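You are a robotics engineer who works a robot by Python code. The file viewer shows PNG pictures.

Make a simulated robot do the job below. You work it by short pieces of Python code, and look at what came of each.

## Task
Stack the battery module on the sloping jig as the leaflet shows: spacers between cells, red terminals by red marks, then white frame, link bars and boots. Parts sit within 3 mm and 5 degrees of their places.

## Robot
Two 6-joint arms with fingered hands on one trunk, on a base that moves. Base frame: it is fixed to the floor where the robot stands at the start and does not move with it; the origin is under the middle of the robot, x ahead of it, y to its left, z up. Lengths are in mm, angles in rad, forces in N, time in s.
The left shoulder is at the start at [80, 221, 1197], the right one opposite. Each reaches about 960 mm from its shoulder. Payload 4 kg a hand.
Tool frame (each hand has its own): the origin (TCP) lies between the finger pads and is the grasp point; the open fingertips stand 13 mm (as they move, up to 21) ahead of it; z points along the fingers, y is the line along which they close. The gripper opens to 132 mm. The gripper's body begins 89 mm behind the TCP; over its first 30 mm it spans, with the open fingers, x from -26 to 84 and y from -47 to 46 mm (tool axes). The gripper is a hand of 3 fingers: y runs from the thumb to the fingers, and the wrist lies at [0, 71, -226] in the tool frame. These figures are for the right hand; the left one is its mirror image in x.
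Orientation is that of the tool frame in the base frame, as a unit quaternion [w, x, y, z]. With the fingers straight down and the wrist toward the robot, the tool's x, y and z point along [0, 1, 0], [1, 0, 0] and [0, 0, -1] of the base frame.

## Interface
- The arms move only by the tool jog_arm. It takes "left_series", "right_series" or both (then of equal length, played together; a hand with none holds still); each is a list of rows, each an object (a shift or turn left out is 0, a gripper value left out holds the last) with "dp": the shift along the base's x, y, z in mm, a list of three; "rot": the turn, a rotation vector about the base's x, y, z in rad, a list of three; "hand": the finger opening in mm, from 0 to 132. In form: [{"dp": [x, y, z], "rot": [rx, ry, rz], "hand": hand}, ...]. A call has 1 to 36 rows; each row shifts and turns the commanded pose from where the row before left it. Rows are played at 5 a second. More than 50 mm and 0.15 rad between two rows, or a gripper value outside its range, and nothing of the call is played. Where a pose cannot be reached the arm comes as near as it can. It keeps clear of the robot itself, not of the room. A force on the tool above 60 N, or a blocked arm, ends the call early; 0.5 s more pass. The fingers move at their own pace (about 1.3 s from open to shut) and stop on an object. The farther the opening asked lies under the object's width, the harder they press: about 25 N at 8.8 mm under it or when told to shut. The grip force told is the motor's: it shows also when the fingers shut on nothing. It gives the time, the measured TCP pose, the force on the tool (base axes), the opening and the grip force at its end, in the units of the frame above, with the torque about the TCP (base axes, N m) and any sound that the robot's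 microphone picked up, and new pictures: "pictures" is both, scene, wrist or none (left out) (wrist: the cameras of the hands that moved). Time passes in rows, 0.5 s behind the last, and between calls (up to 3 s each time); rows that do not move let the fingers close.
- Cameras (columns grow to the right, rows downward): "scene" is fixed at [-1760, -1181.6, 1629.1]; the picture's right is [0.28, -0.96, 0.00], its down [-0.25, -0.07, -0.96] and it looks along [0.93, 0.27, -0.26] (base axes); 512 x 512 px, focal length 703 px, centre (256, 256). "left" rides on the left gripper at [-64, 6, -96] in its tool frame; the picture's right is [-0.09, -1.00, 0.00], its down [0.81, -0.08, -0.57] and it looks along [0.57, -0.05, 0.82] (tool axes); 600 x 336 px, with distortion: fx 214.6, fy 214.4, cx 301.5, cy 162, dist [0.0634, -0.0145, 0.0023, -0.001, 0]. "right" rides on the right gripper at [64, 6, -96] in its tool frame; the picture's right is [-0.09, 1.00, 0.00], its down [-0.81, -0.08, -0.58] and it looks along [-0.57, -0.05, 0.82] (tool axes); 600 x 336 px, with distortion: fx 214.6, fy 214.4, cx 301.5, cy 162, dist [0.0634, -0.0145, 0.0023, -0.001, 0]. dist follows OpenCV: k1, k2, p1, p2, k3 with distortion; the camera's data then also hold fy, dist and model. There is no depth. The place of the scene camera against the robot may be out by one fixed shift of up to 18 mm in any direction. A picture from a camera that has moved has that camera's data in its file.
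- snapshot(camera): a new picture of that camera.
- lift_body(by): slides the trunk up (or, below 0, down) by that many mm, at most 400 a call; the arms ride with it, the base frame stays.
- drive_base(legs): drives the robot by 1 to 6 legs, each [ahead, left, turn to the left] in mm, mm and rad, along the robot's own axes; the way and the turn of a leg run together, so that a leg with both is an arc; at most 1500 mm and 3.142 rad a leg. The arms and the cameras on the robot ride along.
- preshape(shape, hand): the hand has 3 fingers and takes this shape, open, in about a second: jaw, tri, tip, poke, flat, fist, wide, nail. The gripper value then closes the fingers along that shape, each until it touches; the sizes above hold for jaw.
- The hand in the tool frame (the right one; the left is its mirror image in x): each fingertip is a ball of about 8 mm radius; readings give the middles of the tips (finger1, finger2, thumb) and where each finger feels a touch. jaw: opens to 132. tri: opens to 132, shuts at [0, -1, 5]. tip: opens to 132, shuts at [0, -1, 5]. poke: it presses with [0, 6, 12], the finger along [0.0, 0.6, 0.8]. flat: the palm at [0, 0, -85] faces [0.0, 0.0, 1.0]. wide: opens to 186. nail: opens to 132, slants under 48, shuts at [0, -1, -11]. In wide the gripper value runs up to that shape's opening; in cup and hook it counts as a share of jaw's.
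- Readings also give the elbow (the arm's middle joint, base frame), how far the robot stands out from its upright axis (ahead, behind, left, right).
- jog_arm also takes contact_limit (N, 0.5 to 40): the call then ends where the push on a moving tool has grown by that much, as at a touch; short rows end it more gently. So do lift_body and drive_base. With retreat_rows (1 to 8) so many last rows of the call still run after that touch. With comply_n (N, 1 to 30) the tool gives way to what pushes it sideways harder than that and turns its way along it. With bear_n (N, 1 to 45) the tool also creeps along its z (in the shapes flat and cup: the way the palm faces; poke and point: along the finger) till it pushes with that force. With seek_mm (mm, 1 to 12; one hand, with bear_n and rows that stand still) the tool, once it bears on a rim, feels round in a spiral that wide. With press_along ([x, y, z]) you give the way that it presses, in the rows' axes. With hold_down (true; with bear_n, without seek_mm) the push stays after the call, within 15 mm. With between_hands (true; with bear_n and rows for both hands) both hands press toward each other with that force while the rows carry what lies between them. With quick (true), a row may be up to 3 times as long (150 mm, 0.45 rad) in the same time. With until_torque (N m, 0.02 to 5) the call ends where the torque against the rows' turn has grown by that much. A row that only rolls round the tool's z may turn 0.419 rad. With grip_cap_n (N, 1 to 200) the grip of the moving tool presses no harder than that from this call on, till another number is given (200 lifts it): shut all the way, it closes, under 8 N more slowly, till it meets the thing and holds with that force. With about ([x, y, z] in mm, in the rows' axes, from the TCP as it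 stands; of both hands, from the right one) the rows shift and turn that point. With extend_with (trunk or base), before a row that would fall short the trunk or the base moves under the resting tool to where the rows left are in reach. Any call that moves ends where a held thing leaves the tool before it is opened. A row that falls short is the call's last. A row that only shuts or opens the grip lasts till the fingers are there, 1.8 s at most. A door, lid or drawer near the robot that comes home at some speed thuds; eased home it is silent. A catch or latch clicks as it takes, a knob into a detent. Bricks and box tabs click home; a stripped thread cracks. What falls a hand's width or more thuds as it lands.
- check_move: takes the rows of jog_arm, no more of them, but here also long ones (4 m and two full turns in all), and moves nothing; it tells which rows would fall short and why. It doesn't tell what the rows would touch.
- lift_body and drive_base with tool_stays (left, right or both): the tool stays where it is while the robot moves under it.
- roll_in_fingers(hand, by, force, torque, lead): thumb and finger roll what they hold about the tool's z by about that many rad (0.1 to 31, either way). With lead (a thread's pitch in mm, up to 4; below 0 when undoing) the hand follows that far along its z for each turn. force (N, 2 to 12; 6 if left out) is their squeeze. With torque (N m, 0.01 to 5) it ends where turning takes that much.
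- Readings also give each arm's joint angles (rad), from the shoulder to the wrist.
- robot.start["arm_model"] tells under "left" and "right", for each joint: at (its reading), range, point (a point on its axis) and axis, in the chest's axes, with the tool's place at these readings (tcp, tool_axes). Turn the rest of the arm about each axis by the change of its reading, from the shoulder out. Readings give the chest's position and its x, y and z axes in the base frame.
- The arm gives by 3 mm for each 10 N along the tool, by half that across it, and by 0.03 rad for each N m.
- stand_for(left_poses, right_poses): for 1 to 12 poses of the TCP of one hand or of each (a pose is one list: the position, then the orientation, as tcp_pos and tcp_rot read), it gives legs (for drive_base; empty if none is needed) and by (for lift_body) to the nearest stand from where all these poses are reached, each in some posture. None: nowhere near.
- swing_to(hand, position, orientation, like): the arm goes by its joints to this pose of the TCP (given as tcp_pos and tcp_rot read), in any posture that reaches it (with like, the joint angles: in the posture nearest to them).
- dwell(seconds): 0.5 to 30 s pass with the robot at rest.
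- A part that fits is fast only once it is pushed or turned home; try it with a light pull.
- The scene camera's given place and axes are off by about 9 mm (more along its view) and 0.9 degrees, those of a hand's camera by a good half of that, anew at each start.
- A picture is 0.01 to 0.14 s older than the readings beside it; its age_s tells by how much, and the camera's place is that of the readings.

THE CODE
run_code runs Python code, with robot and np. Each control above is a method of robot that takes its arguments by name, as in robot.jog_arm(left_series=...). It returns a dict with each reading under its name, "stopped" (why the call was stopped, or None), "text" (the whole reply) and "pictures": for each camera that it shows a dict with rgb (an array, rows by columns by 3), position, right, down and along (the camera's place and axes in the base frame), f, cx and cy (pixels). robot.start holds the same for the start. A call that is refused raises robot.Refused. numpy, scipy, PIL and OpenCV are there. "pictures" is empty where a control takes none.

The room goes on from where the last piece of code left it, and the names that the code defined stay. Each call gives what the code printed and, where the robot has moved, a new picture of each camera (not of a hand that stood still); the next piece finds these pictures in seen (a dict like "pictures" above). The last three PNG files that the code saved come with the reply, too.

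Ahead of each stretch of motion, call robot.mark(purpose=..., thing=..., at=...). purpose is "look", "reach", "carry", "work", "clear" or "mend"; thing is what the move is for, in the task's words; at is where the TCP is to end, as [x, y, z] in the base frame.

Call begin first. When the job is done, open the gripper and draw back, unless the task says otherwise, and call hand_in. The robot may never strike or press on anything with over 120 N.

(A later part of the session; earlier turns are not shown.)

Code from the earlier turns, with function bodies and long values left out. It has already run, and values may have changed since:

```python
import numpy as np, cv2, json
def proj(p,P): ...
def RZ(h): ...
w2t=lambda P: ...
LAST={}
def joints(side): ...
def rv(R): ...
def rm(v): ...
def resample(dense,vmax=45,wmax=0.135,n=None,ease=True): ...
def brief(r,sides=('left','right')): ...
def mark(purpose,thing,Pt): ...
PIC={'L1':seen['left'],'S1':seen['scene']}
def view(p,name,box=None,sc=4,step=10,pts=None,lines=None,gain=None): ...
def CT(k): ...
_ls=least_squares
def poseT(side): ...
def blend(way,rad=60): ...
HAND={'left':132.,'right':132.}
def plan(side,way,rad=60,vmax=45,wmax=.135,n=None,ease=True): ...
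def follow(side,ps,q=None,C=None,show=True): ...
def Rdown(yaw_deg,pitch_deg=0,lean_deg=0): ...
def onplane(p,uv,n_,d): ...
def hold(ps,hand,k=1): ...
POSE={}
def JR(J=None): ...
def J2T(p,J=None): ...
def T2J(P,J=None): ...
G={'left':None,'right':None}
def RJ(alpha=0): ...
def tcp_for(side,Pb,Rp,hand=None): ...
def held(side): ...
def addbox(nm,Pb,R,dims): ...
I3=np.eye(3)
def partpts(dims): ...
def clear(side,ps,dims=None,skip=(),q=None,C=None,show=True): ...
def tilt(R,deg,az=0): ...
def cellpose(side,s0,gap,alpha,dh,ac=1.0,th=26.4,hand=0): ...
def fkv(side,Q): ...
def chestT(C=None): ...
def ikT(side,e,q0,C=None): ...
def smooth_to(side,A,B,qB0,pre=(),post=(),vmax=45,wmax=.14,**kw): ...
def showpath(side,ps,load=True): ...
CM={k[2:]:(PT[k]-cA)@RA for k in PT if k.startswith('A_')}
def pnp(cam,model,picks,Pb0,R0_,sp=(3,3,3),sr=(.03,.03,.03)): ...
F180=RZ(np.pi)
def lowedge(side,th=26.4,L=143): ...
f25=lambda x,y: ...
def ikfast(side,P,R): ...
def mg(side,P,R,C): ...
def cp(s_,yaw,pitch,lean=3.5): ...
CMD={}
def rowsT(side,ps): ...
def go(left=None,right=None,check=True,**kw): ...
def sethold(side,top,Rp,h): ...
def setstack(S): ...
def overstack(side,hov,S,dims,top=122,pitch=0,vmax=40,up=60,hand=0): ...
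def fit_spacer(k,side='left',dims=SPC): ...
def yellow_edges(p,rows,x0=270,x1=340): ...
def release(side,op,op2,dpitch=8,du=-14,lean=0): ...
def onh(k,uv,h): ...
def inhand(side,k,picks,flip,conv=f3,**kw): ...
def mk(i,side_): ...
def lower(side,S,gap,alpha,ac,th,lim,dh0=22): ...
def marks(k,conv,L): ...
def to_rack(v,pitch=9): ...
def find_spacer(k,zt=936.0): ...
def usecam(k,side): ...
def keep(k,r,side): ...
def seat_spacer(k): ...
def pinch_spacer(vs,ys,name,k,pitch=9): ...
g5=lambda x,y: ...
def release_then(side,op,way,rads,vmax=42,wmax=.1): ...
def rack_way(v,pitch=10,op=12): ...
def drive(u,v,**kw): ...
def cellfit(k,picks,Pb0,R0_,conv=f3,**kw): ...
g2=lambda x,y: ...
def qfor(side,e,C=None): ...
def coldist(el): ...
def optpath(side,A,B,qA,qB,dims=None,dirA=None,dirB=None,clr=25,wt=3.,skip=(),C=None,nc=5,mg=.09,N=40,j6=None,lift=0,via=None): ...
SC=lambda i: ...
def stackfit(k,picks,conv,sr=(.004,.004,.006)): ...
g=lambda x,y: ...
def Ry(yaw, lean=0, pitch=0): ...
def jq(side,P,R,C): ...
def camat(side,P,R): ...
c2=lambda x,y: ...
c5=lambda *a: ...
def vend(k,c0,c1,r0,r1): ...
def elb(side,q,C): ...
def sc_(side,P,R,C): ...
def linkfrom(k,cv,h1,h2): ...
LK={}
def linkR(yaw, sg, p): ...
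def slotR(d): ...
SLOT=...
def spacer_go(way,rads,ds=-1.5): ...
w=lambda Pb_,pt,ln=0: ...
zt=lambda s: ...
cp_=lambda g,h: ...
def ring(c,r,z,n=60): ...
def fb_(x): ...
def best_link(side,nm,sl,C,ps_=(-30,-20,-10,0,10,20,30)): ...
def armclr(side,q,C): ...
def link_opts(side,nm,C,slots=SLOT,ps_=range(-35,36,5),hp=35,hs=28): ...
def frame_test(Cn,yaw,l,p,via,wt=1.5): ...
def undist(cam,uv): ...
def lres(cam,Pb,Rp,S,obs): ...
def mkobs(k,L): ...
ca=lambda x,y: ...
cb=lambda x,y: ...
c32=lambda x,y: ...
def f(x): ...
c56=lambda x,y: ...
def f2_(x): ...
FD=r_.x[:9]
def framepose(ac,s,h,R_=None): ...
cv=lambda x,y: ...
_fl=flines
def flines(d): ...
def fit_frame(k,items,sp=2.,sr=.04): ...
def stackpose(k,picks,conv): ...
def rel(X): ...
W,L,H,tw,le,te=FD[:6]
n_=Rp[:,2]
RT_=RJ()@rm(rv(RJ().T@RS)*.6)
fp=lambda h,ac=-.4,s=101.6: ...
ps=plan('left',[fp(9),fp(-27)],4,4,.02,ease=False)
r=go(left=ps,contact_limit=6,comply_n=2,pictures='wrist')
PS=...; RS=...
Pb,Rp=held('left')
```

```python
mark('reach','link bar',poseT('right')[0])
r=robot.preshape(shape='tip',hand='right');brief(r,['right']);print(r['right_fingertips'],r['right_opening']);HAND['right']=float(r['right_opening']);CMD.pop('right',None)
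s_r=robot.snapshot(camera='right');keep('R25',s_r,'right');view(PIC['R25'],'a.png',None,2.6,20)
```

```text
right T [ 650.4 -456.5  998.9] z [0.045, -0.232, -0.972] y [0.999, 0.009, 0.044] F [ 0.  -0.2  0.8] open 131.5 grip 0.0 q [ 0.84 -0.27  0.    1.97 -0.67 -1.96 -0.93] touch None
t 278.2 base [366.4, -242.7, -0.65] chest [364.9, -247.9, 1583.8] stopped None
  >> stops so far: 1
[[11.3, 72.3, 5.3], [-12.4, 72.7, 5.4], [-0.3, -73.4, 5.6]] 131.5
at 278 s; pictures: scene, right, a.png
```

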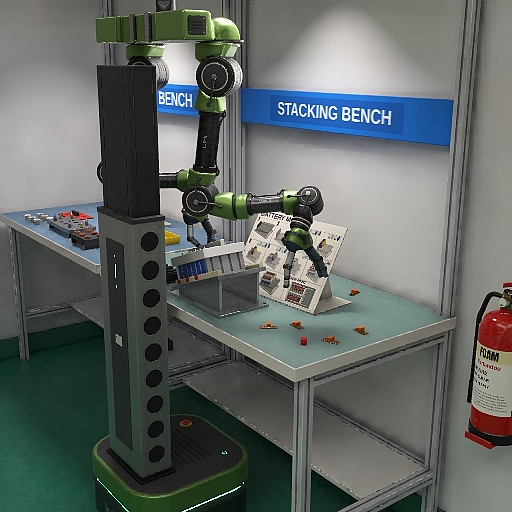

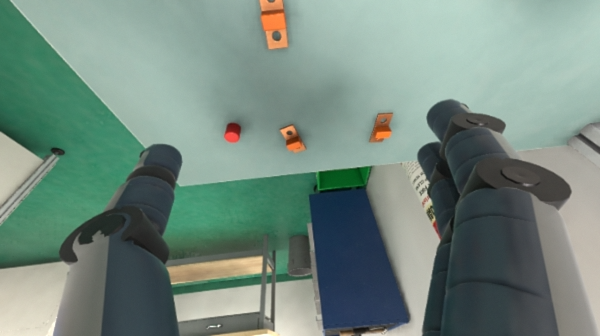

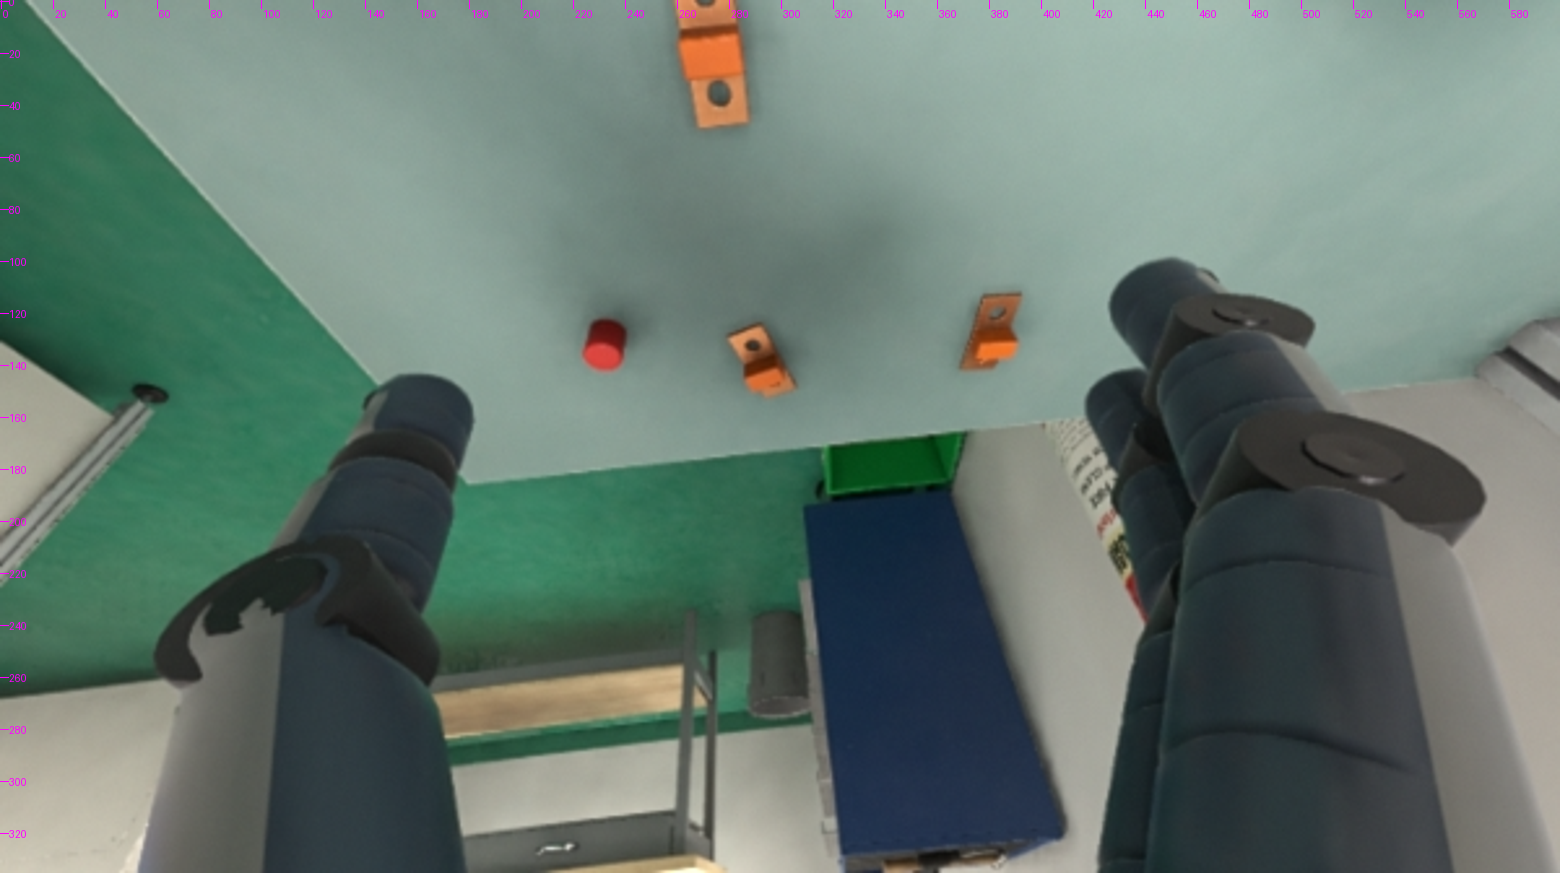

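```python
C0=chestT()[0];print(C0)
def fam(nm,sg,d,sl,ps_=range(-35,36,5)):
    Pl,yaw=LK[nm];out=[]
    for p in ps_:
        R,Rl=linkR(yaw,sg,p);a1,q1=sc_('right',Pl+[0,0,16],R,C0);a1b=sc_('right',Pl+[0,0,50],R,C0)[0]
        R2=slotR(d)@Rl.T@R;Ps=J2T([*SLOT[sl],108]);a2,q2=sc_('right',Ps,R2,C0);a2b=sc_('right',Ps+JR()@[0,0,25],R2,C0)[0]
        m=min(a1,a1b,a2,a2b)
        if m>.04: out.append('%d:%.2f'%(p,m));last=(q1[6],q2[6])
    if out: print(nm,'sg',sg,'d',d,sl,' '.join(out),'j7 %.1f %.1f'%last)
for nm in('l1','l2','l3','l4'):
    for sl in('34','56','23','45'):
        for sg in(1,-1):
            for d in(1,-1): fam(nm,sg,d,sl)
```

```text
[ 440.42   25.25 1583.8 ]
l1 sg 1 d -1 34 -5:0.08 0:0.06 j7 0.7 -2.0
l1 sg -1 d 1 34 -30:0.26 -25:0.29 -20:0.22 -15:0.05 j7 -1.5 -1.9
l1 sg 1 d -1 56 -5:0.08 0:0.06 j7 0.7 -2.1
l1 sg -1 d 1 56 -30:0.14 -25:0.15 -20:0.17 -15:0.05 j7 -1.5 -1.9
l1 sg -1 d -1 23 20:0.06 25:0.12 30:0.18 35:0.24 j7 -1.9 1.1
l1 sg -1 d -1 45 25:0.04 30:0.09 35:0.12 j7 -1.9 0.9
l2 sg 1 d -1 34 -5:0.08 0:0.13 5:0.20 10:0.27 15:0.35 20:0.31 25:0.29 30:0.26 35:0.25 j7 1.8 -1.7
l2 sg -1 d 1 34 -35:0.25 -30:0.26 -25:0.29 -20:0.29 -15:0.26 -10:0.23 -5:0.20 0:0.13 5:0.08 j7 -1.0 -2.1
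l2 sg 1 d -1 56 -5:0.09 0:0.15 5:0.22 10:0.24 15:0.20 20:0.17 25:0.15 30:0.14 35:0.13 j7 1.8 -1.9
l2 sg -1 d 1 56 -35:0.13 -30:0.14 -25:0.15 -20:0.17 -15:0.20 -10:0.23 -5:0.20 0:0.15 5:0.09 j7 -1.0 -2.1
l2 sg 1 d 1 23 -35:0.06 -30:0.17 -25:0.12 -20:0.06 j7 1.3 1.4
l2 sg 1 d 1 45 -35:0.06 -30:0.09 -25:0.04 j7 1.2 1.1
l3 sg 1 d -1 34 -5:0.08 0:0.13 5:0.20 10:0.27 15:0.35 20:0.15 j7 1.3 -1.8
l3 sg -1 d 1 34 -35:0.25 -30:0.26 -25:0.29 -20:0.31 -15:0.35 -10:0.27 -5:0.20 0:0.13 5:0.08 j7 -1.3 -2.1
l3 sg 1 d -1 56 -5:0.09 0:0.15 5:0.22 10:0.24 15:0.20 20:0.15 j7 1.3 -1.9
l3 sg -1 d 1 56 -35:0.13 -30:0.14 -25:0.15 -20:0.17 -15:0.20 -10:0.24 -5:0.22 0:0.15 5:0.09 j7 -1.3 -2.1
l3 sg 1 d 1 23 -35:0.24 -30:0.18 -25:0.12 -20:0.06 j7 1.0 1.4
l3 sg -1 d -1 23 20:0.06 j7 -1.4 1.4
l3 sg 1 d 1 45 -35:0.12 -30:0.09 -25:0.04 j7 0.9 1.1
l4 sg 1 d -1 34 -5:0.08 0:0.13 5:0.20 10:0.27 15:0.35 20:0.21 j7 1.7 -1.8
l4 sg -1 d 1 34 -35:0.25 -30:0.26 -25:0.29 -20:0.31 -15:0.29 -10:0.27 -5:0.20 0:0.13 j7 -0.7 -2.0
l4 sg 1 d -1 56 -5:0.09 0:0.15 5:0.22 10:0.24 15:0.20 20:0.17 j7 1.7 -1.9
l4 sg -1 d 1 56 -35:0.13 -30:0.14 -25:0.15 -20:0.17 -15:0.20 -10:0.24 -5:0.22 0:0.15 j7 -0.7 -2.1
l4 sg 1 d 1 23 -35:0.24 -30:0.18 -25:0.12 -20:0.06 j7 1.7 1.4
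l4 sg 1 d 1 45 -35:0.12 -30:0.09 -25:0.04 j7 1.7 1.1
at 278 s; pictures: none, as the robot has not moved
```

```python
addbox('frameS',J2T([.7,101.6,67]),RJ(),(166,223,28));addbox('barS',J2T([.7,101.6,67]),RJ(),(16,216,47.5))
CMD.clear();P,R=poseT('left');M=JR();op=26
a_=resample(blend([(P,R,op),(P+M@[0,0,30],R,op)],8),11,.08,ease=False)
Bp=(np.array([660,270,1000.]),tilt(Rdown(-50),22,10),26);print(jq('left',Bp[0],Bp[1],C0))
qA=ikT('left',a_[-1],joints('left'))[0]
d=optpath('left',a_[-1],Bp,qA,qfor('left',Bp),dirA=M@[0,-.6,1],clr=30,wt=.25,nc=4,via=[[610,130,1030]])
pl=[(P,R,op)]*2+a_+resample(d,42,.13);showpath('left',pl,False);_=clear('left',pl)
Rg,Rl=linkR(LK['l2'][1],-1,-10);Ph=LK['l2'][0]+[0,0,16]-Rg[:,2]*34
pr=plan('right',[(Ph,Rg,32)],20,20,.08,n=10);_=clear('right',pr)
mark('reach','link bar',Ph)
r=go(left=pl,right=pr,pictures='wrist');keep('L59',r,'left');keep('R26',r,'right');print(LAST['right_fingertips']);view(PIC['R26'],'a.png',(180,20,440,240),5,10)
```

```text
m0.14 j4 2.27 j7 0.21
580,-13,1011 t25; 580,-13,1011 t25; 580,-9,1021 t25; 580,-6,1030 t25; 580,-2,1039 t25; 580,3,1043 t22; 584,21,1046 t17; 594,44,1044 t12; 609,63,1039 t11; 619,84,1032 t13; 611,116,1022 t17; 614,155,1013 t19; 634,190,1007 t21; 652,226,1003 t21; 659,255,1000 t21; 660,269,1000 t22
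left rows 16 worst margin (np.float64(0.13), 8) maxerr 0.0 q end [ 0.45 -0.72  0.    2.27  0.26 -1.87  0.22] elbow [ 320.  151. 1277.] min elbow z 1236
h-10:studs m0.34 | h-10:studs m0.34 | h0:studs m0.32 | h6:barS m0.29 | h13:barS m0.27 | h18:barS m0.25 | h25:barS m0.20 | h29:barS m0.16 | h30:barS m0.13 | h32:barS m0.16 | h30:barS m0.24 | h51:barS m0.25 | h78:barS m0.25 | h108:rack m0.25 | h108:rack m0.18 | h108:rack m0.14
right rows 10 worst margin (np.float64(0.06), 0) maxerr 0.0 q end [ 0.8  -0.25  0.    1.65 -0.61 -1.78 -0.76] elbow [ 479. -154. 1211.] min elbow z 1211
h95:leaflet m0.06 | h93:leaflet m0.08 | h91:leaflet m0.10 | h90:leaflet m0.12 | h86:table m0.14 | h74:table m0.16 | h61:table m0.18 | h48:table m0.20 | h39:table m0.22 | h34:table m0.23
NOT MOVED: left hand would fall short: row 16 (row 16: the arm would meet the robot's body; short by 13.0 mm and 0.035 rad; the last pose is in reach with the trunk moved by -700.0 mm; with extend_with the robot looks for a place from which the rows are in reach)
left fingertips at the last pose, as now bent (base frame): [[701.0, -200.0, 1002.0], [701.0, -176.0, 997.0], [676.0, -190.0, 993.0]]
right fingertips at the last pose, as now bent (base frame): [[309.0, -765.0, 883.0], [296.0, -785.0, 887.0], [186.0, -688.0, 886.0]]
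Traceback (most recent call last):
  File "code172", line 11, in <module>
    r=go(left=pl,right=pr,pictures='wrist');keep('L59',r,'left');keep('R26',r,'right');print(LAST['right_fingertips']);view(PIC['R26'],'a.png',(180,20,440,240),5,10)
                                            ~~~~^^^^^^^^^^^^^^^^
  File "code64", line 8, in keep
    def keep(k,r,side): PIC[k]=r['pictures'][side];usecam(k,side);return k
                               ~^^^^^^^^^^^^
TypeError: 'NoneType' object is not subscriptable
at 278 s; pictures: scene
```

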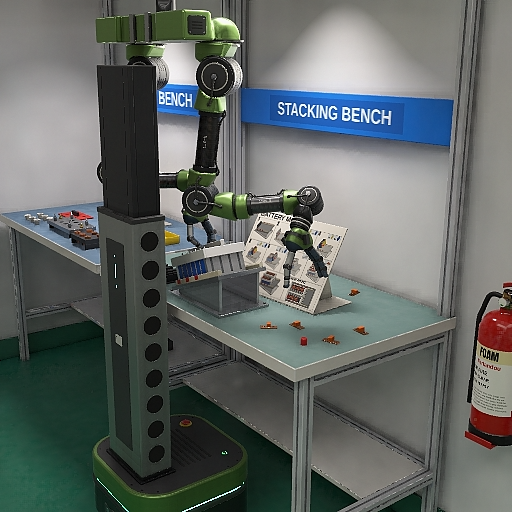

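```python
Bp=(np.array([750,270,1000.]),tilt(Rdown(-60),22,5),26);print(jq('left',Bp[0],Bp[1],C0))
d=optpath('left',a_[-1],Bp,qA,qfor('left',Bp),dirA=M@[0,-.6,1],clr=30,wt=.25,nc=4,via=[[640,130,1030]])
pl=[(P,R,op)]*2+a_+resample(d,42,.13);showpath('left',pl,False);_=clear('left',pl)
mark('reach','link bar',Ph)
r=go(left=pl,right=pr,pictures='wrist');keep('L59',r,'left');keep('R26',r,'right');print(LAST['right_fingertips']);view(PIC['R26'],'a.png',(180,20,440,240),5,10)
```

```text
m0.03 j4 2.15 j7 0.29
580,-13,1011 t25; 580,-13,1011 t25; 580,-9,1021 t25; 580,-6,1030 t25; 580,-2,1039 t25; 581,8,1046 t23; 597,41,1045 t19; 617,74,1035 t16; 638,106,1022 t15; 660,137,1009 t16; 681,169,996 t19; 702,202,987 t23; 726,235,987 t25; 743,258,994 t23; 750,269,1000 t22
left rows 15 worst margin (np.float64(0.03), 14) maxerr 0.0 q end [ 0.24 -0.46  0.    2.14  0.25 -1.98  0.29] elbow [ 389.  214. 1231.] min elbow z 1231
h-10:studs m0.34 | h-10:studs m0.34 | h0:studs m0.32 | h6:barS m0.29 | h13:barS m0.27 | h21:barS m0.25 | h29:barS m0.19 | h32:barS m0.14 | h42:barS m0.12 | h53:frameS m0.12 | h72:frameS m0.17 | h97:frameS m0.22 | h125:table m0.19 | h132:table m0.09 | h138:table m0.03
left T [749.9 270.5 998.9] z [0.371, 0.032, -0.928] y [0.801, 0.495, 0.337] F [-0.2  0.3  0.2] open 25.0 grip 0.1 q [ 0.23 -0.46  0.    2.15  0.25 -1.98  0.3 ] touch None
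right T [ 638.8 -431.4  891.4] z [0.004, -0.175, -0.985] y [1.0, 0.012, 0.002] F [0.2 0.2 0. ] open 31.2 grip 0.0 q [ 0.81 -0.26  0.    1.65 -0.61 -1.78 -0.76] touch None
t 282.6 base [366.5, -242.6, -0.65] chest [364.8, -248.0, 1583.8] stopped None
  >> left joints allow a turn about the tool's z of: [3.316, -0.175]
  >> right joints allow a turn about the tool's z of: [3.84, -1.222]
  >> stops so far: 1
  err left [-0.3  0.7 -1.3] [-0.03  0.15  0.04]
  err right [ 0.3 -0.5 -0.3] [-0.05 -0.1  -0.06]
[[11.6, 24.0, 5.0], [-11.8, 24.1, 6.4], [0.2, -25.1, 4.3]]
at 283 s; pictures: scene, right, left, a.png
```

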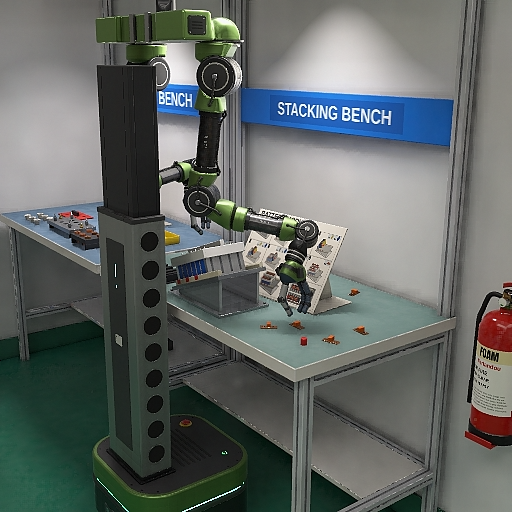

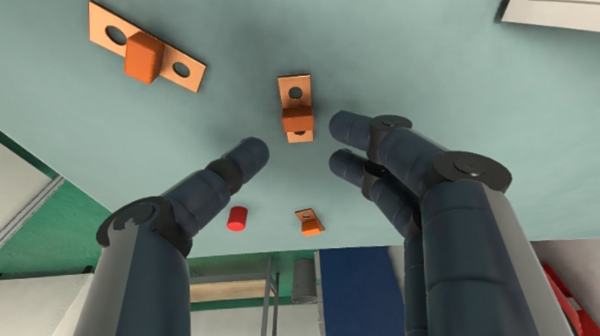

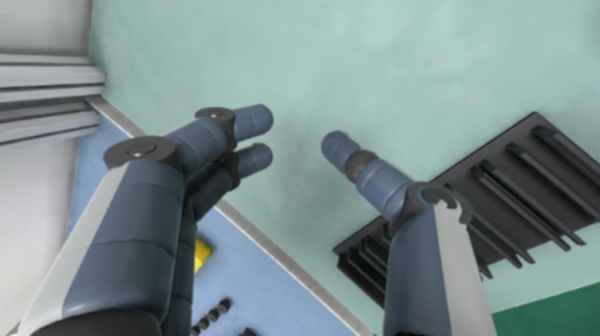

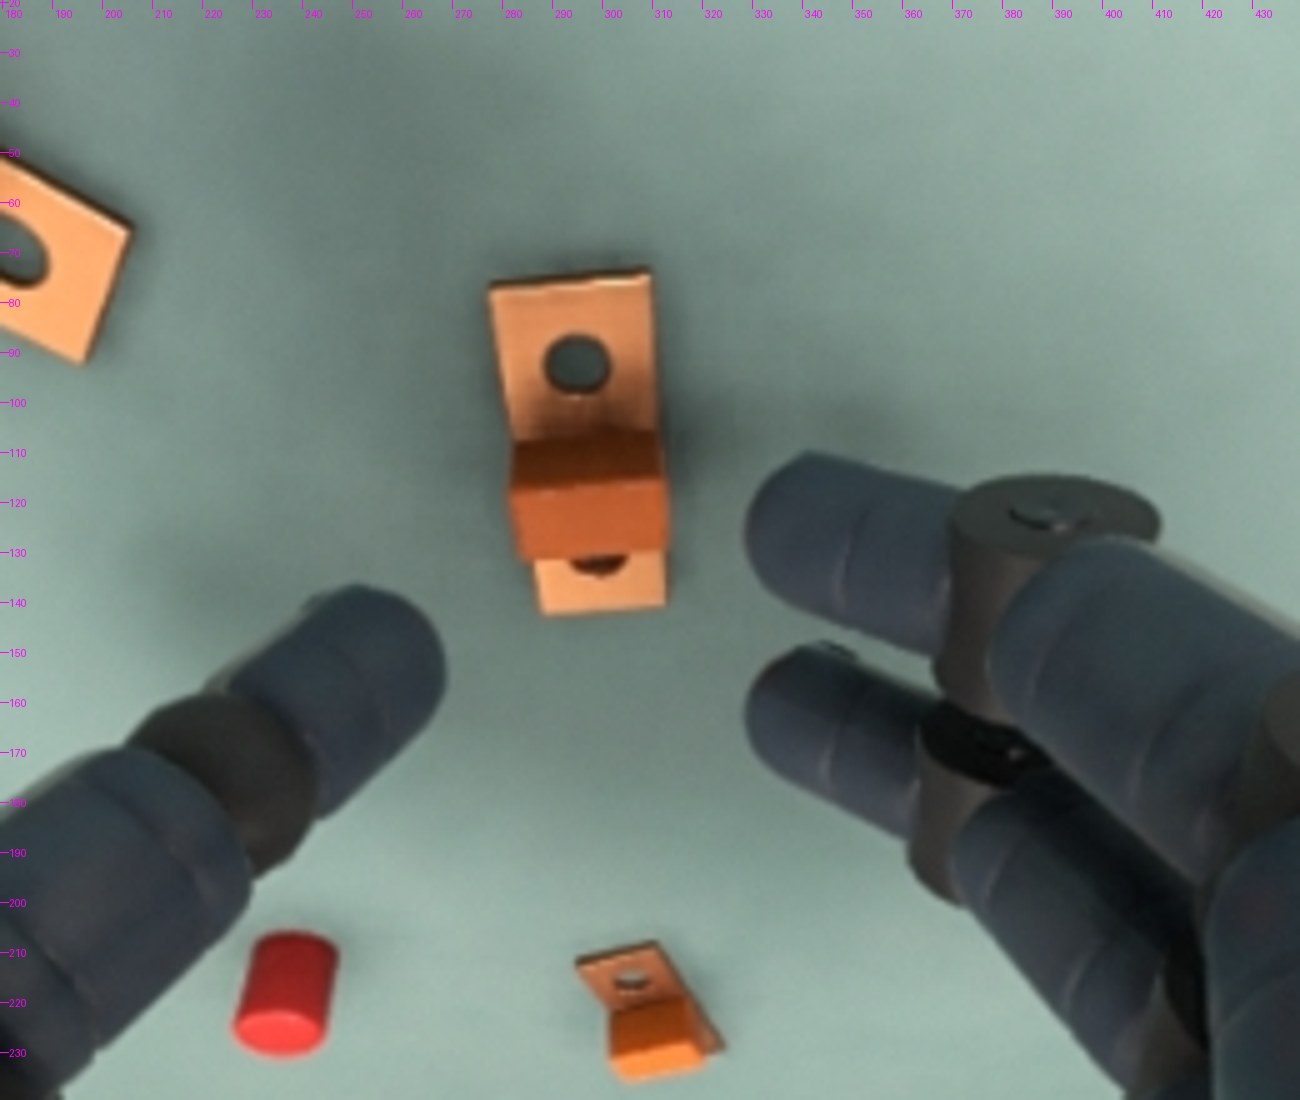

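```python
LM={'h+':[15,0,2.5],'h-':[-15,0,2.5]}
for sx in(1,-1):
    for sy in(1,-1):
        n_=('+' if sx>0 else '-')+('l' if sy>0 else 'r');LM['c'+n_]=[sx*25.75,sy*10,2.5];LM['t'+n_]=[sx*5.5,sy*10,14.7];LM['b'+n_]=[sx*5.5,sy*10,2.5]
LM={k:np.array(v,float) for k,v in LM.items()}
def linkfit(k,picks,conv,Pb0,R0_,sp=(6,6,1.5),sr=(.004,.004,.1)):
    Pb,Rp=pnp(CT(k),LM,{a_:conv(*u) for a_,u in picks.items()},np.array(Pb0,float),R0_,sp=sp,sr=sr);print('link',Pb,'yaw %.2f'%np.degrees(np.arctan2(Rp[1,0],Rp[0,0])));return Pb,Rp
cv=lambda x,y:(x/5+179.5,y/5+19.5)
Pl,Rl=linkfit('R26',{'c+l':(489,290),'c+r':(651,275),'h+':(577,365),'c-l':(542,616),'c-r':(667,604),'t+l':(511,492),'t+r':(666,476),'t-l':(524,563),'b+l':(513,443),'b+r':(660,430)},cv,LK['l2'][0],RZ(np.radians(LK['l2'][1])))
view(PIC['R26'],'a.png',(80,0,220,110),8,10,gain=.8)
view(PIC['R26'],'b.png',(260,60,330,150),12,10,gain=.8,pts=proj(CT('R26'),Pl+np.array(list(LM.values()))@Rl.T))
```

```text
pnp shift [-0.95 -0.3  -1.13] rot deg [ 0.1   0.02 -0.05] rms px 0.40
link [ 638.97 -437.67  841.07] yaw 90.67
at 283 s; pictures: a.png, b.png
```

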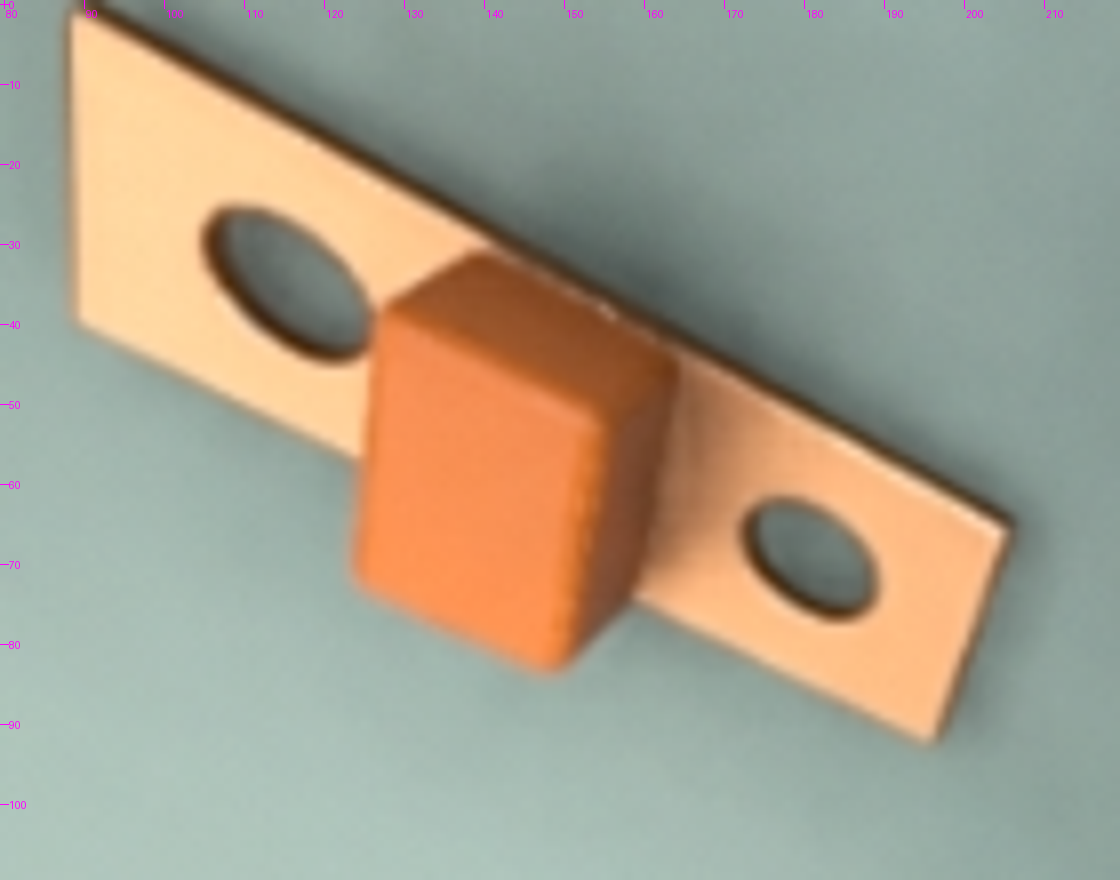

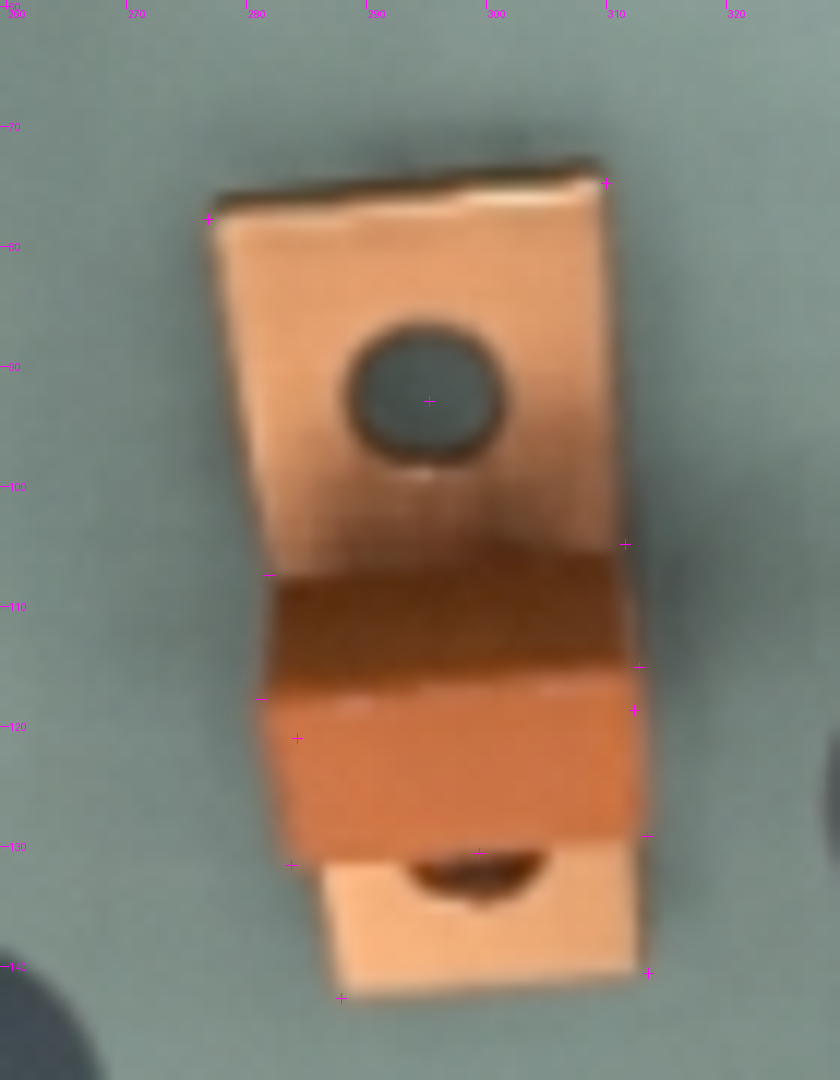

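```python
def link_grasp(Pl,Rl,sg,p,zc=11.7,op=30,lean=0):
    yw=np.degrees(np.arctan2(Rl[1,0],Rl[0,0]));R,_=linkR(yw,sg,p);R=R@rm([np.radians(lean),0,0]);Pg=Pl+[0,0,zc]-R@[0,1.4,5.3];CMD.pop('right',None)
    ps=plan('right',[(Pg-R[:,2]*0+[0,0,16],R,op),(Pg,R,op)],8,8,.06);return hold(hold(ps,op),0)
pr=link_grasp(Pl,Rl,-1,-10);_=clear('right',pr)
mark('reach','link bar',pr[-1][0])
r=go(right=pr,contact_limit=5,grip_cap_n=8,pictures='wrist');keep('R27',r,'right');print(LAST['right_fingertips'],POSE['R27'][0]);view(PIC['R27'],'a.png',(220,70,400,220),7,10,gain=.75)
```

```text
right rows 8 worst margin (np.float64(0.24), 0) maxerr 0.0 q end [ 0.82 -0.21  0.    1.51 -0.61 -1.69 -0.72] elbow [ 489. -164. 1210.] min elbow z 1210
h31:table m0.24 | h24:table m0.26 | h17:table m0.28 | h9:table m0.30 | h3:table m0.31 | h1:table m0.32 | h1:table m0.32 | h1:table m0.32
right T [ 636.7 -435.   857. ] z [0.004, -0.175, -0.985] y [1.0, 0.012, 0.002] F [-0.6  0.3  0.3] open 16.1 grip 8.2 q [ 0.83 -0.22  0.    1.51 -0.61 -1.68 -0.72] touch [[9.7, 12.9, 9.6], [-6.5, 12.9, 3.9], [0.0, -6.6, 4.0]]
t 285.9 base [366.5, -242.7, -0.65] chest [364.8, -248.1, 1583.8] stopped None
  >> right joints allow a turn about the tool's z of: [3.84, -1.396]
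  >> stops so far: 1
  err right [-0.8  1.8 -1. ] [-0.05 -0.1  -0.01]
[[11.3, 14.5, 5.6], [-11.7, 17.8, 5.4], [0.2, -14.7, 3.2]] [ 637.38 -436.11  857.31]
at 286 s; pictures: scene, right, a.png
```

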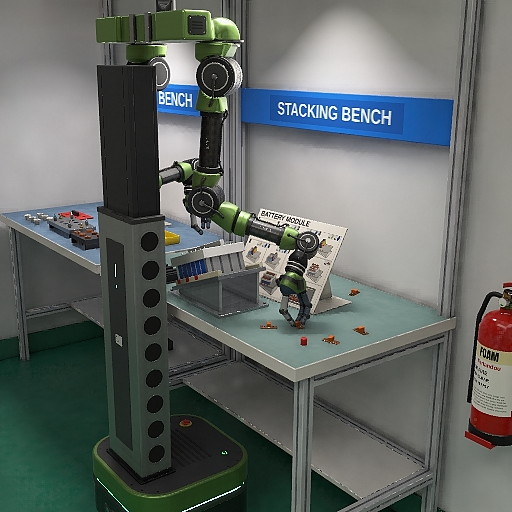

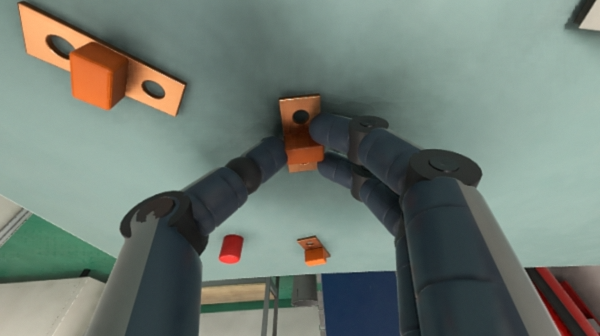

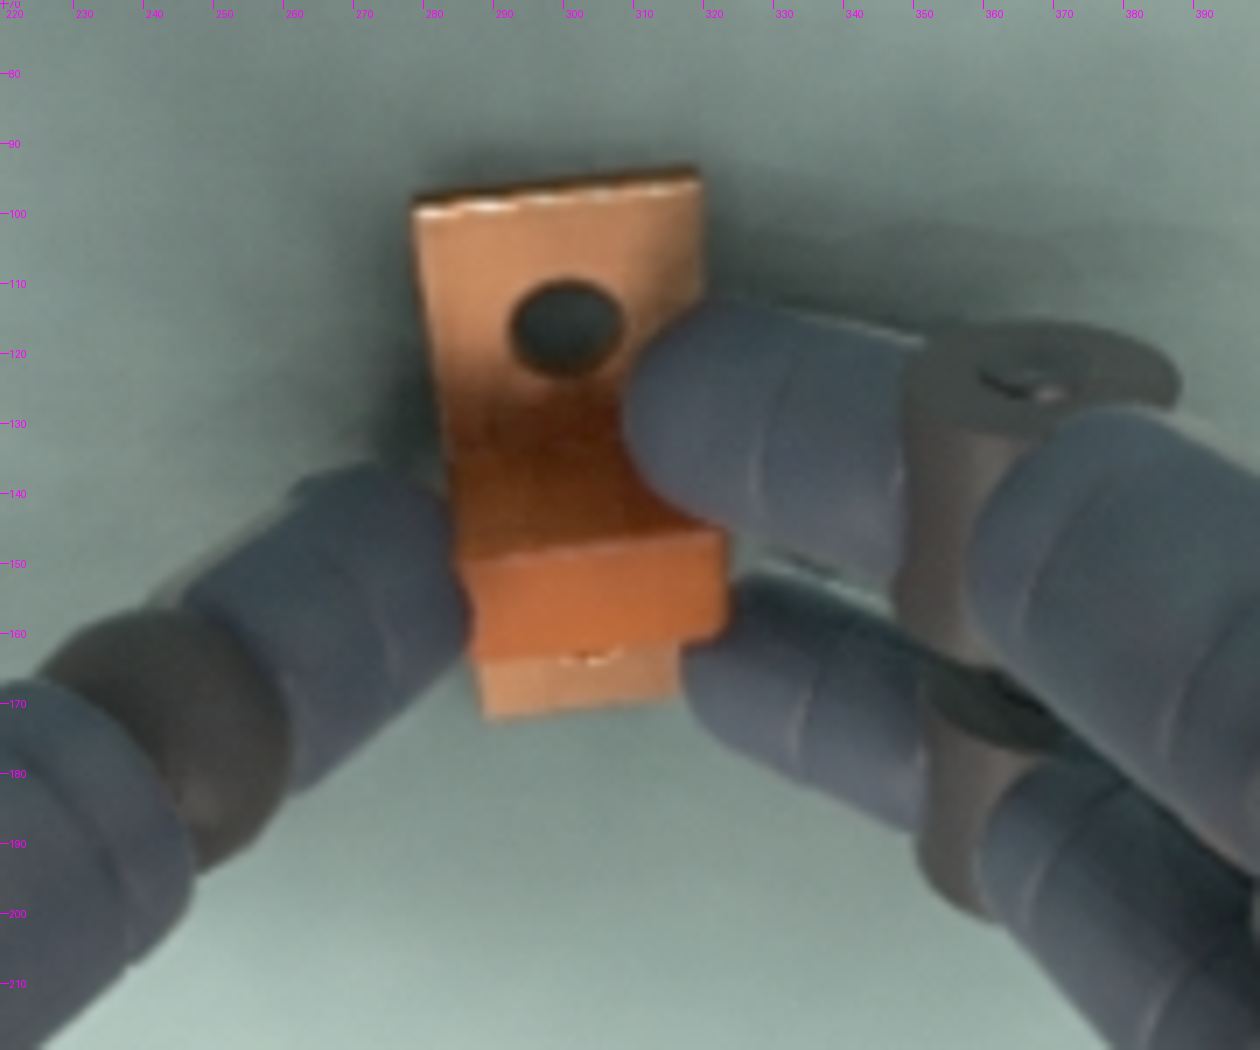

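```python
cv=lambda x,y:(x/7+219.5,y/7+69.5)
def link_inhand(k,picks,conv,sr=(.1,.15,.1),sp=(3,3,3)):
    Pb,Rp=held('right');Pb,Rp=pnp(CT(k),LM,{a_:conv(*u) for a_,u in picks.items()},Pb,Rp,sp=sp,sr=sr);P,R=poseT('right');G['right']=(R.T@(Pb-P),R.T@Rp);print('in tool',G['right'][0],'long axis',G['right'][1][:,0].round(3),'normal',G['right'][1][:,2].round(3))
sethold('right',Pl,Rl,0)
link_inhand('R27',{'c+l':(413,208),'c+r':(703,181),'h+':(567,329),'c-l':(485,720),'t+l':(459,562),'t+r':(726,533),'t-l':(473,661),'t-r':(724,637)},cv,sr=(.03,.03,.05))
P,R=poseT('right');pr=plan('right',[(P+[0,2,32],R,0)],8,10,.08)
mark('carry','link bar',pr[-1][0])
r=go(right=pr,pictures='wrist');keep('R28',r,'right');print(LAST['right_fingertips']);view(PIC['R28'],'a.png',(220,70,400,220),7,10,gain=.75)
```

```text
pnp shift [ 0.3  -0.21  0.73] rot deg [ 3.38 -0.14 -1.44] rms px 0.54
in tool [ 1.44  1.86 15.51] long axis [ 0.98  0.02 -0.17] normal [-0.18  0.06 -0.98]
right T [ 636.4 -435.   888.8] z [-0.003, -0.171, -0.985] y [1.0, 0.011, -0.005] F [ 0.5 -0.1  0.3] open 15.4 grip 7.6 q [ 0.83 -0.25  0.    1.63 -0.61 -1.77 -0.78] touch [[9.1, 12.7, 9.8], [-7.0, 13.3, 3.4], [-0.4, -7.5, 3.7]]
t 287.3 base [366.5, -242.6, -0.65] chest [364.8, -248.0, 1583.8] stopped None
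  >> right joints allow a turn about the tool's z of: [3.84, -1.222]
  >> stops so far: 1
  err right [-0.9 -0.9 -0.5] [0.18 0.35 0.07]
[[11.3, 14.5, 5.6], [-11.7, 17.8, 5.4], [0.2, -14.7, 3.2]]
at 287 s; pictures: scene, right, a.png
```

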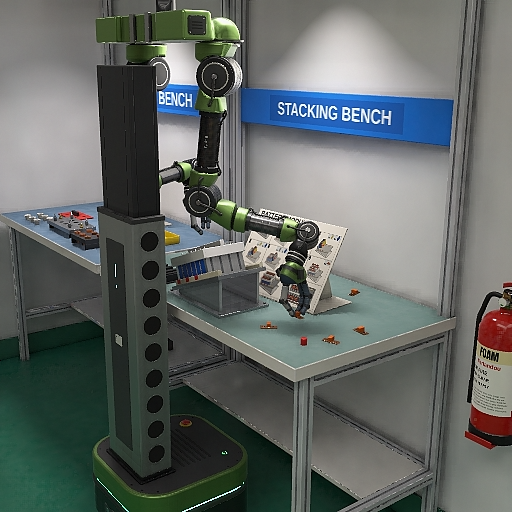

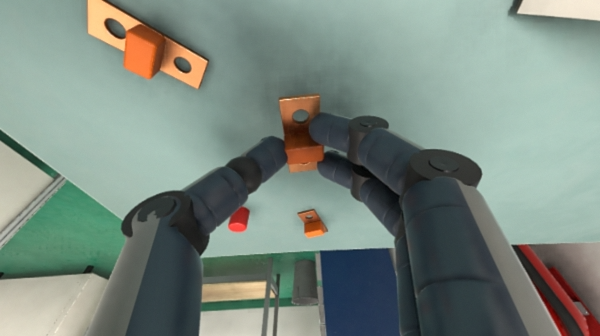

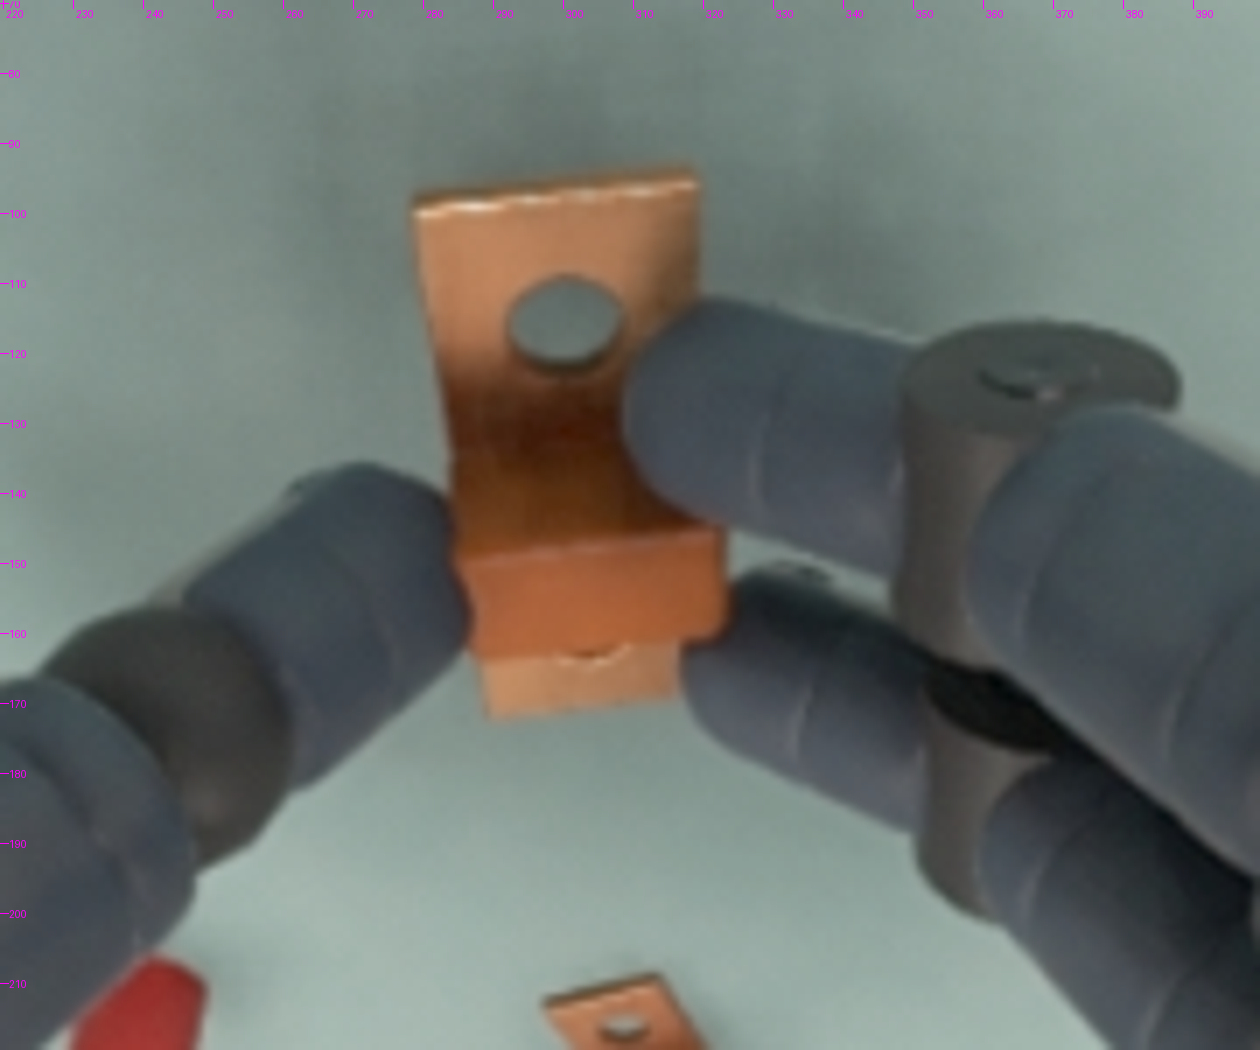

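```python
LNK=(51.5,20,14.7)
def linkpose(sl,h,d=1,off=(0,0)): return tcp_for('right',J2T([SLOT[sl][0]+.7+off[0],SLOT[sl][1]+off[1],h]),slotR(d),0)
B=linkpose('56',113);print(B[0],B[1].round(2),jq('right',B[0],B[1],chestT()[0]))
P,R=poseT('right')
pr=smooth_to('right',(P,R,0),B,qfor('right',B),dims=LNK,dirA=[0,.1,1],dirB=-JR()[:,2]+[0,.6,0],clr=30,wt=.4,nc=5,via=[[660,-360,990],[670,-230,1060],[645,-120,1075]],vmax=42,wmax=.135)
showpath('right',pr);_=clear('right',pr,LNK)
```

```text
[ 635.08  -65.2  1051.96] [[ 0.02 -1.   -0.06]
 [-0.98 -0.01 -0.18]
 [ 0.18  0.07 -0.98]] m0.24 j4 2.32 j7 -2.10
636,-434,898 t4; 639,-428,913 t5; 646,-417,927 t7; 655,-402,941 t8; 664,-384,954 t8; 672,-365,967 t9; 677,-345,980 t9; 681,-325,992 t10; 683,-305,1005 t10; 684,-286,1018 t10; 684,-266,1030 t10; 683,-247,1043 t10; 682,-228,1054 t10; 679,-209,1065 t10; 676,-190,1074 t11; 671,-171,1081 t11; 666,-153,1085 t12; 660,-135,1087 t12; 654,-118,1086 t13; 648,-102,1082 t15; 643,-88,1077 t16; 638,-77,1070 t17; 635,-69,1062 t19; 634,-65,1055 t20; 635,-65,1051 t21
right rows 25 worst margin (np.float64(0.1), 16) maxerr 0.0 q end [-1.23 -0.54  0.    2.32 -0.65 -1.67 -2.09] elbow [ 465. -348. 1243.] min elbow z 1212
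h41:table p39:table m0.24 | h56:table p54:table m0.25 | h70:table p68:table m0.26 | h84:table p81:table m0.25 | h88:rail1 p92:leaflet m0.25 | h85:rail1 p89:leaflet m0.24 | h74:rail1 p81:slope m0.24 | h59:rail1 p69:slope m0.24 | h44:rail1 p55:rail1 m0.24 | h36:rail1 p44:rail1 m0.24 | h30:rail1 p35:rail1 m0.24 | h34:rail1 p35:rail1 m0.23 | h47:rail1 p44:rail1 m0.20 | h59:frameS p57:rail1 m0.16 | h49:frameS p58:frameS m0.13 | h39:frameS p42:frameS m0.11 | h34:frameS p31:frameS m0.10 | h36:frameS p30:frameS m0.10 | h35:studs p32:frameS m0.11 | h32:studs p28:studs m0.13 | h28:studs p26:studs m0.15 | h24:studs p22:studs m0.18 | h19:studs p17:studs m0.21 | h14:studs p12:studs m0.23 | h10:studs p9:studs m0.24
at 287 s; pictures: none, as the robot has not moved
```

```python
pr=smooth_to('right',(P,R,0),B,qfor('right',B),dims=LNK,dirA=[0,.1,1],dirB=-JR()[:,2]+[0,.6,0],clr=30,wt=.4,nc=5,via=[[660,-360,990],[670,-230,1060],[645,-120,1075]],vmax=45,wmax=.147)
mark('carry','link bar',pr[-1][0])
r=go(right=pr,pictures='wrist');keep('R29',r,'right');view(PIC['R29'],'a.png',(150,0,450,240),5,10,gain=.8)
```

```text
NOT MOVED: right hand would fall short: row 7, 8, 9, 10, 11, 12, 13, 14, 15, 16, 17, 18, 19, 20, 21, 22, 23 (row 7: the arm would meet the robot's body; short by 26.0 mm and 0.14 rad; another posture of the arm reaches the last pose; with extend_with the robot looks for a place from which the rows are in reach)
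right fingertips at the last pose, as now bent (base frame): [[445.0, -440.0, 1050.0], [457.0, -420.0, 1046.0], [475.0, -447.0, 1048.0]]
Traceback (most recent call last):
  File "code178", line 3, in <module>
    r=go(right=pr,pictures='wrist');keep('R29',r,'right');view(PIC['R29'],'a.png',(150,0,450,240),5,10,gain=.8)
                                    ~~~~^^^^^^^^^^^^^^^^^
  File "code64", line 8, in keep
    def keep(k,r,side): PIC[k]=r['pictures'][side];usecam(k,side);return k
                               ~^^^^^^^^^^^^
TypeError: 'NoneType' object is not subscriptable
at 287 s; pictures: scene
```

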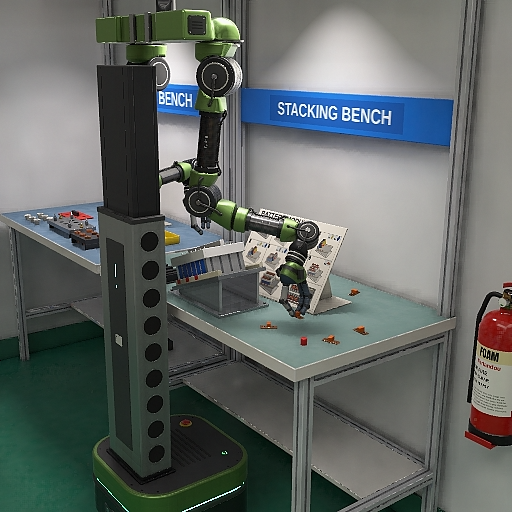

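```python
fo=follow('right',pr,None,None,False);Ct,Rb=chestT()
for i,(q_,err,pts) in enumerate(fo[:14]): print(i+1,q_.round(2),(pts[3]-Ct).round(),coldist(((pts[3]-Ct)@Rb)[None]).round(),(pts[5]-Ct).round())
print(joints('left'),LAST['left_elbow'],w2t(np.array(LAST['left_elbow']))-Ct)
```

```text
1 [ 0.81 -0.26  0.    1.67 -0.64 -1.76 -0.84] [  36. -177. -372.] [160.] [ 266. -416. -463.]
2 [ 0.76 -0.3   0.    1.75 -0.69 -1.75 -0.96] [  25. -170. -370.] [147.] [ 268. -401. -448.]
3 [ 0.69 -0.33  0.    1.81 -0.72 -1.75 -1.05] [  12. -166. -367.] [134.] [ 273. -381. -433.]
4 [ 0.6  -0.36  0.    1.88 -0.74 -1.76 -1.13] [  -3. -166. -364.] [122.] [ 278. -357. -419.]
5 [ 0.5  -0.4   0.    1.95 -0.75 -1.76 -1.19] [ -19. -168. -360.] [112.] [ 281. -330. -405.]
6 [ 0.39 -0.44  0.    2.01 -0.76 -1.77 -1.25] [ -36. -174. -356.] [106.] [ 281. -303. -391.]
7 [ 0.29 -0.47  0.    2.08 -0.76 -1.77 -1.31] [ -54. -182. -351.] [105.] [ 276. -278. -377.]
8 [ 0.18 -0.51  0.    2.14 -0.76 -1.77 -1.36] [ -70. -195. -346.] [112.] [ 268. -254. -362.]
9 [ 0.07 -0.55  0.    2.21 -0.76 -1.77 -1.41] [ -85. -210. -340.] [125.] [ 258. -232. -347.]
10 [-0.05 -0.58  0.    2.26 -0.76 -1.77 -1.45] [ -96. -230. -334.] [145.] [ 248. -212. -333.]
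11 [-0.17 -0.61  0.    2.32 -0.75 -1.78 -1.49] [-103. -253. -329.] [167.] [ 236. -193. -319.]
12 [-0.3  -0.63  0.    2.37 -0.75 -1.79 -1.53] [-103. -278. -326.] [193.] [ 224. -174. -306.]
13 [-0.44 -0.64  0.    2.41 -0.75 -1.81 -1.56] [ -98. -304. -323.] [219.] [ 212. -157. -294.]
14 [-0.58 -0.65  0.    2.44 -0.75 -1.83 -1.59] [ -86. -328. -322.] [243.] [ 200. -141. -284.]
[ 0.23 -0.46  0.    2.15  0.25 -1.98  0.3 ] [436.9, -64.5, 1228.7] [ -54.41  189.5  -355.1 ]
at 287 s; pictures: none, as the robot has not moved
```

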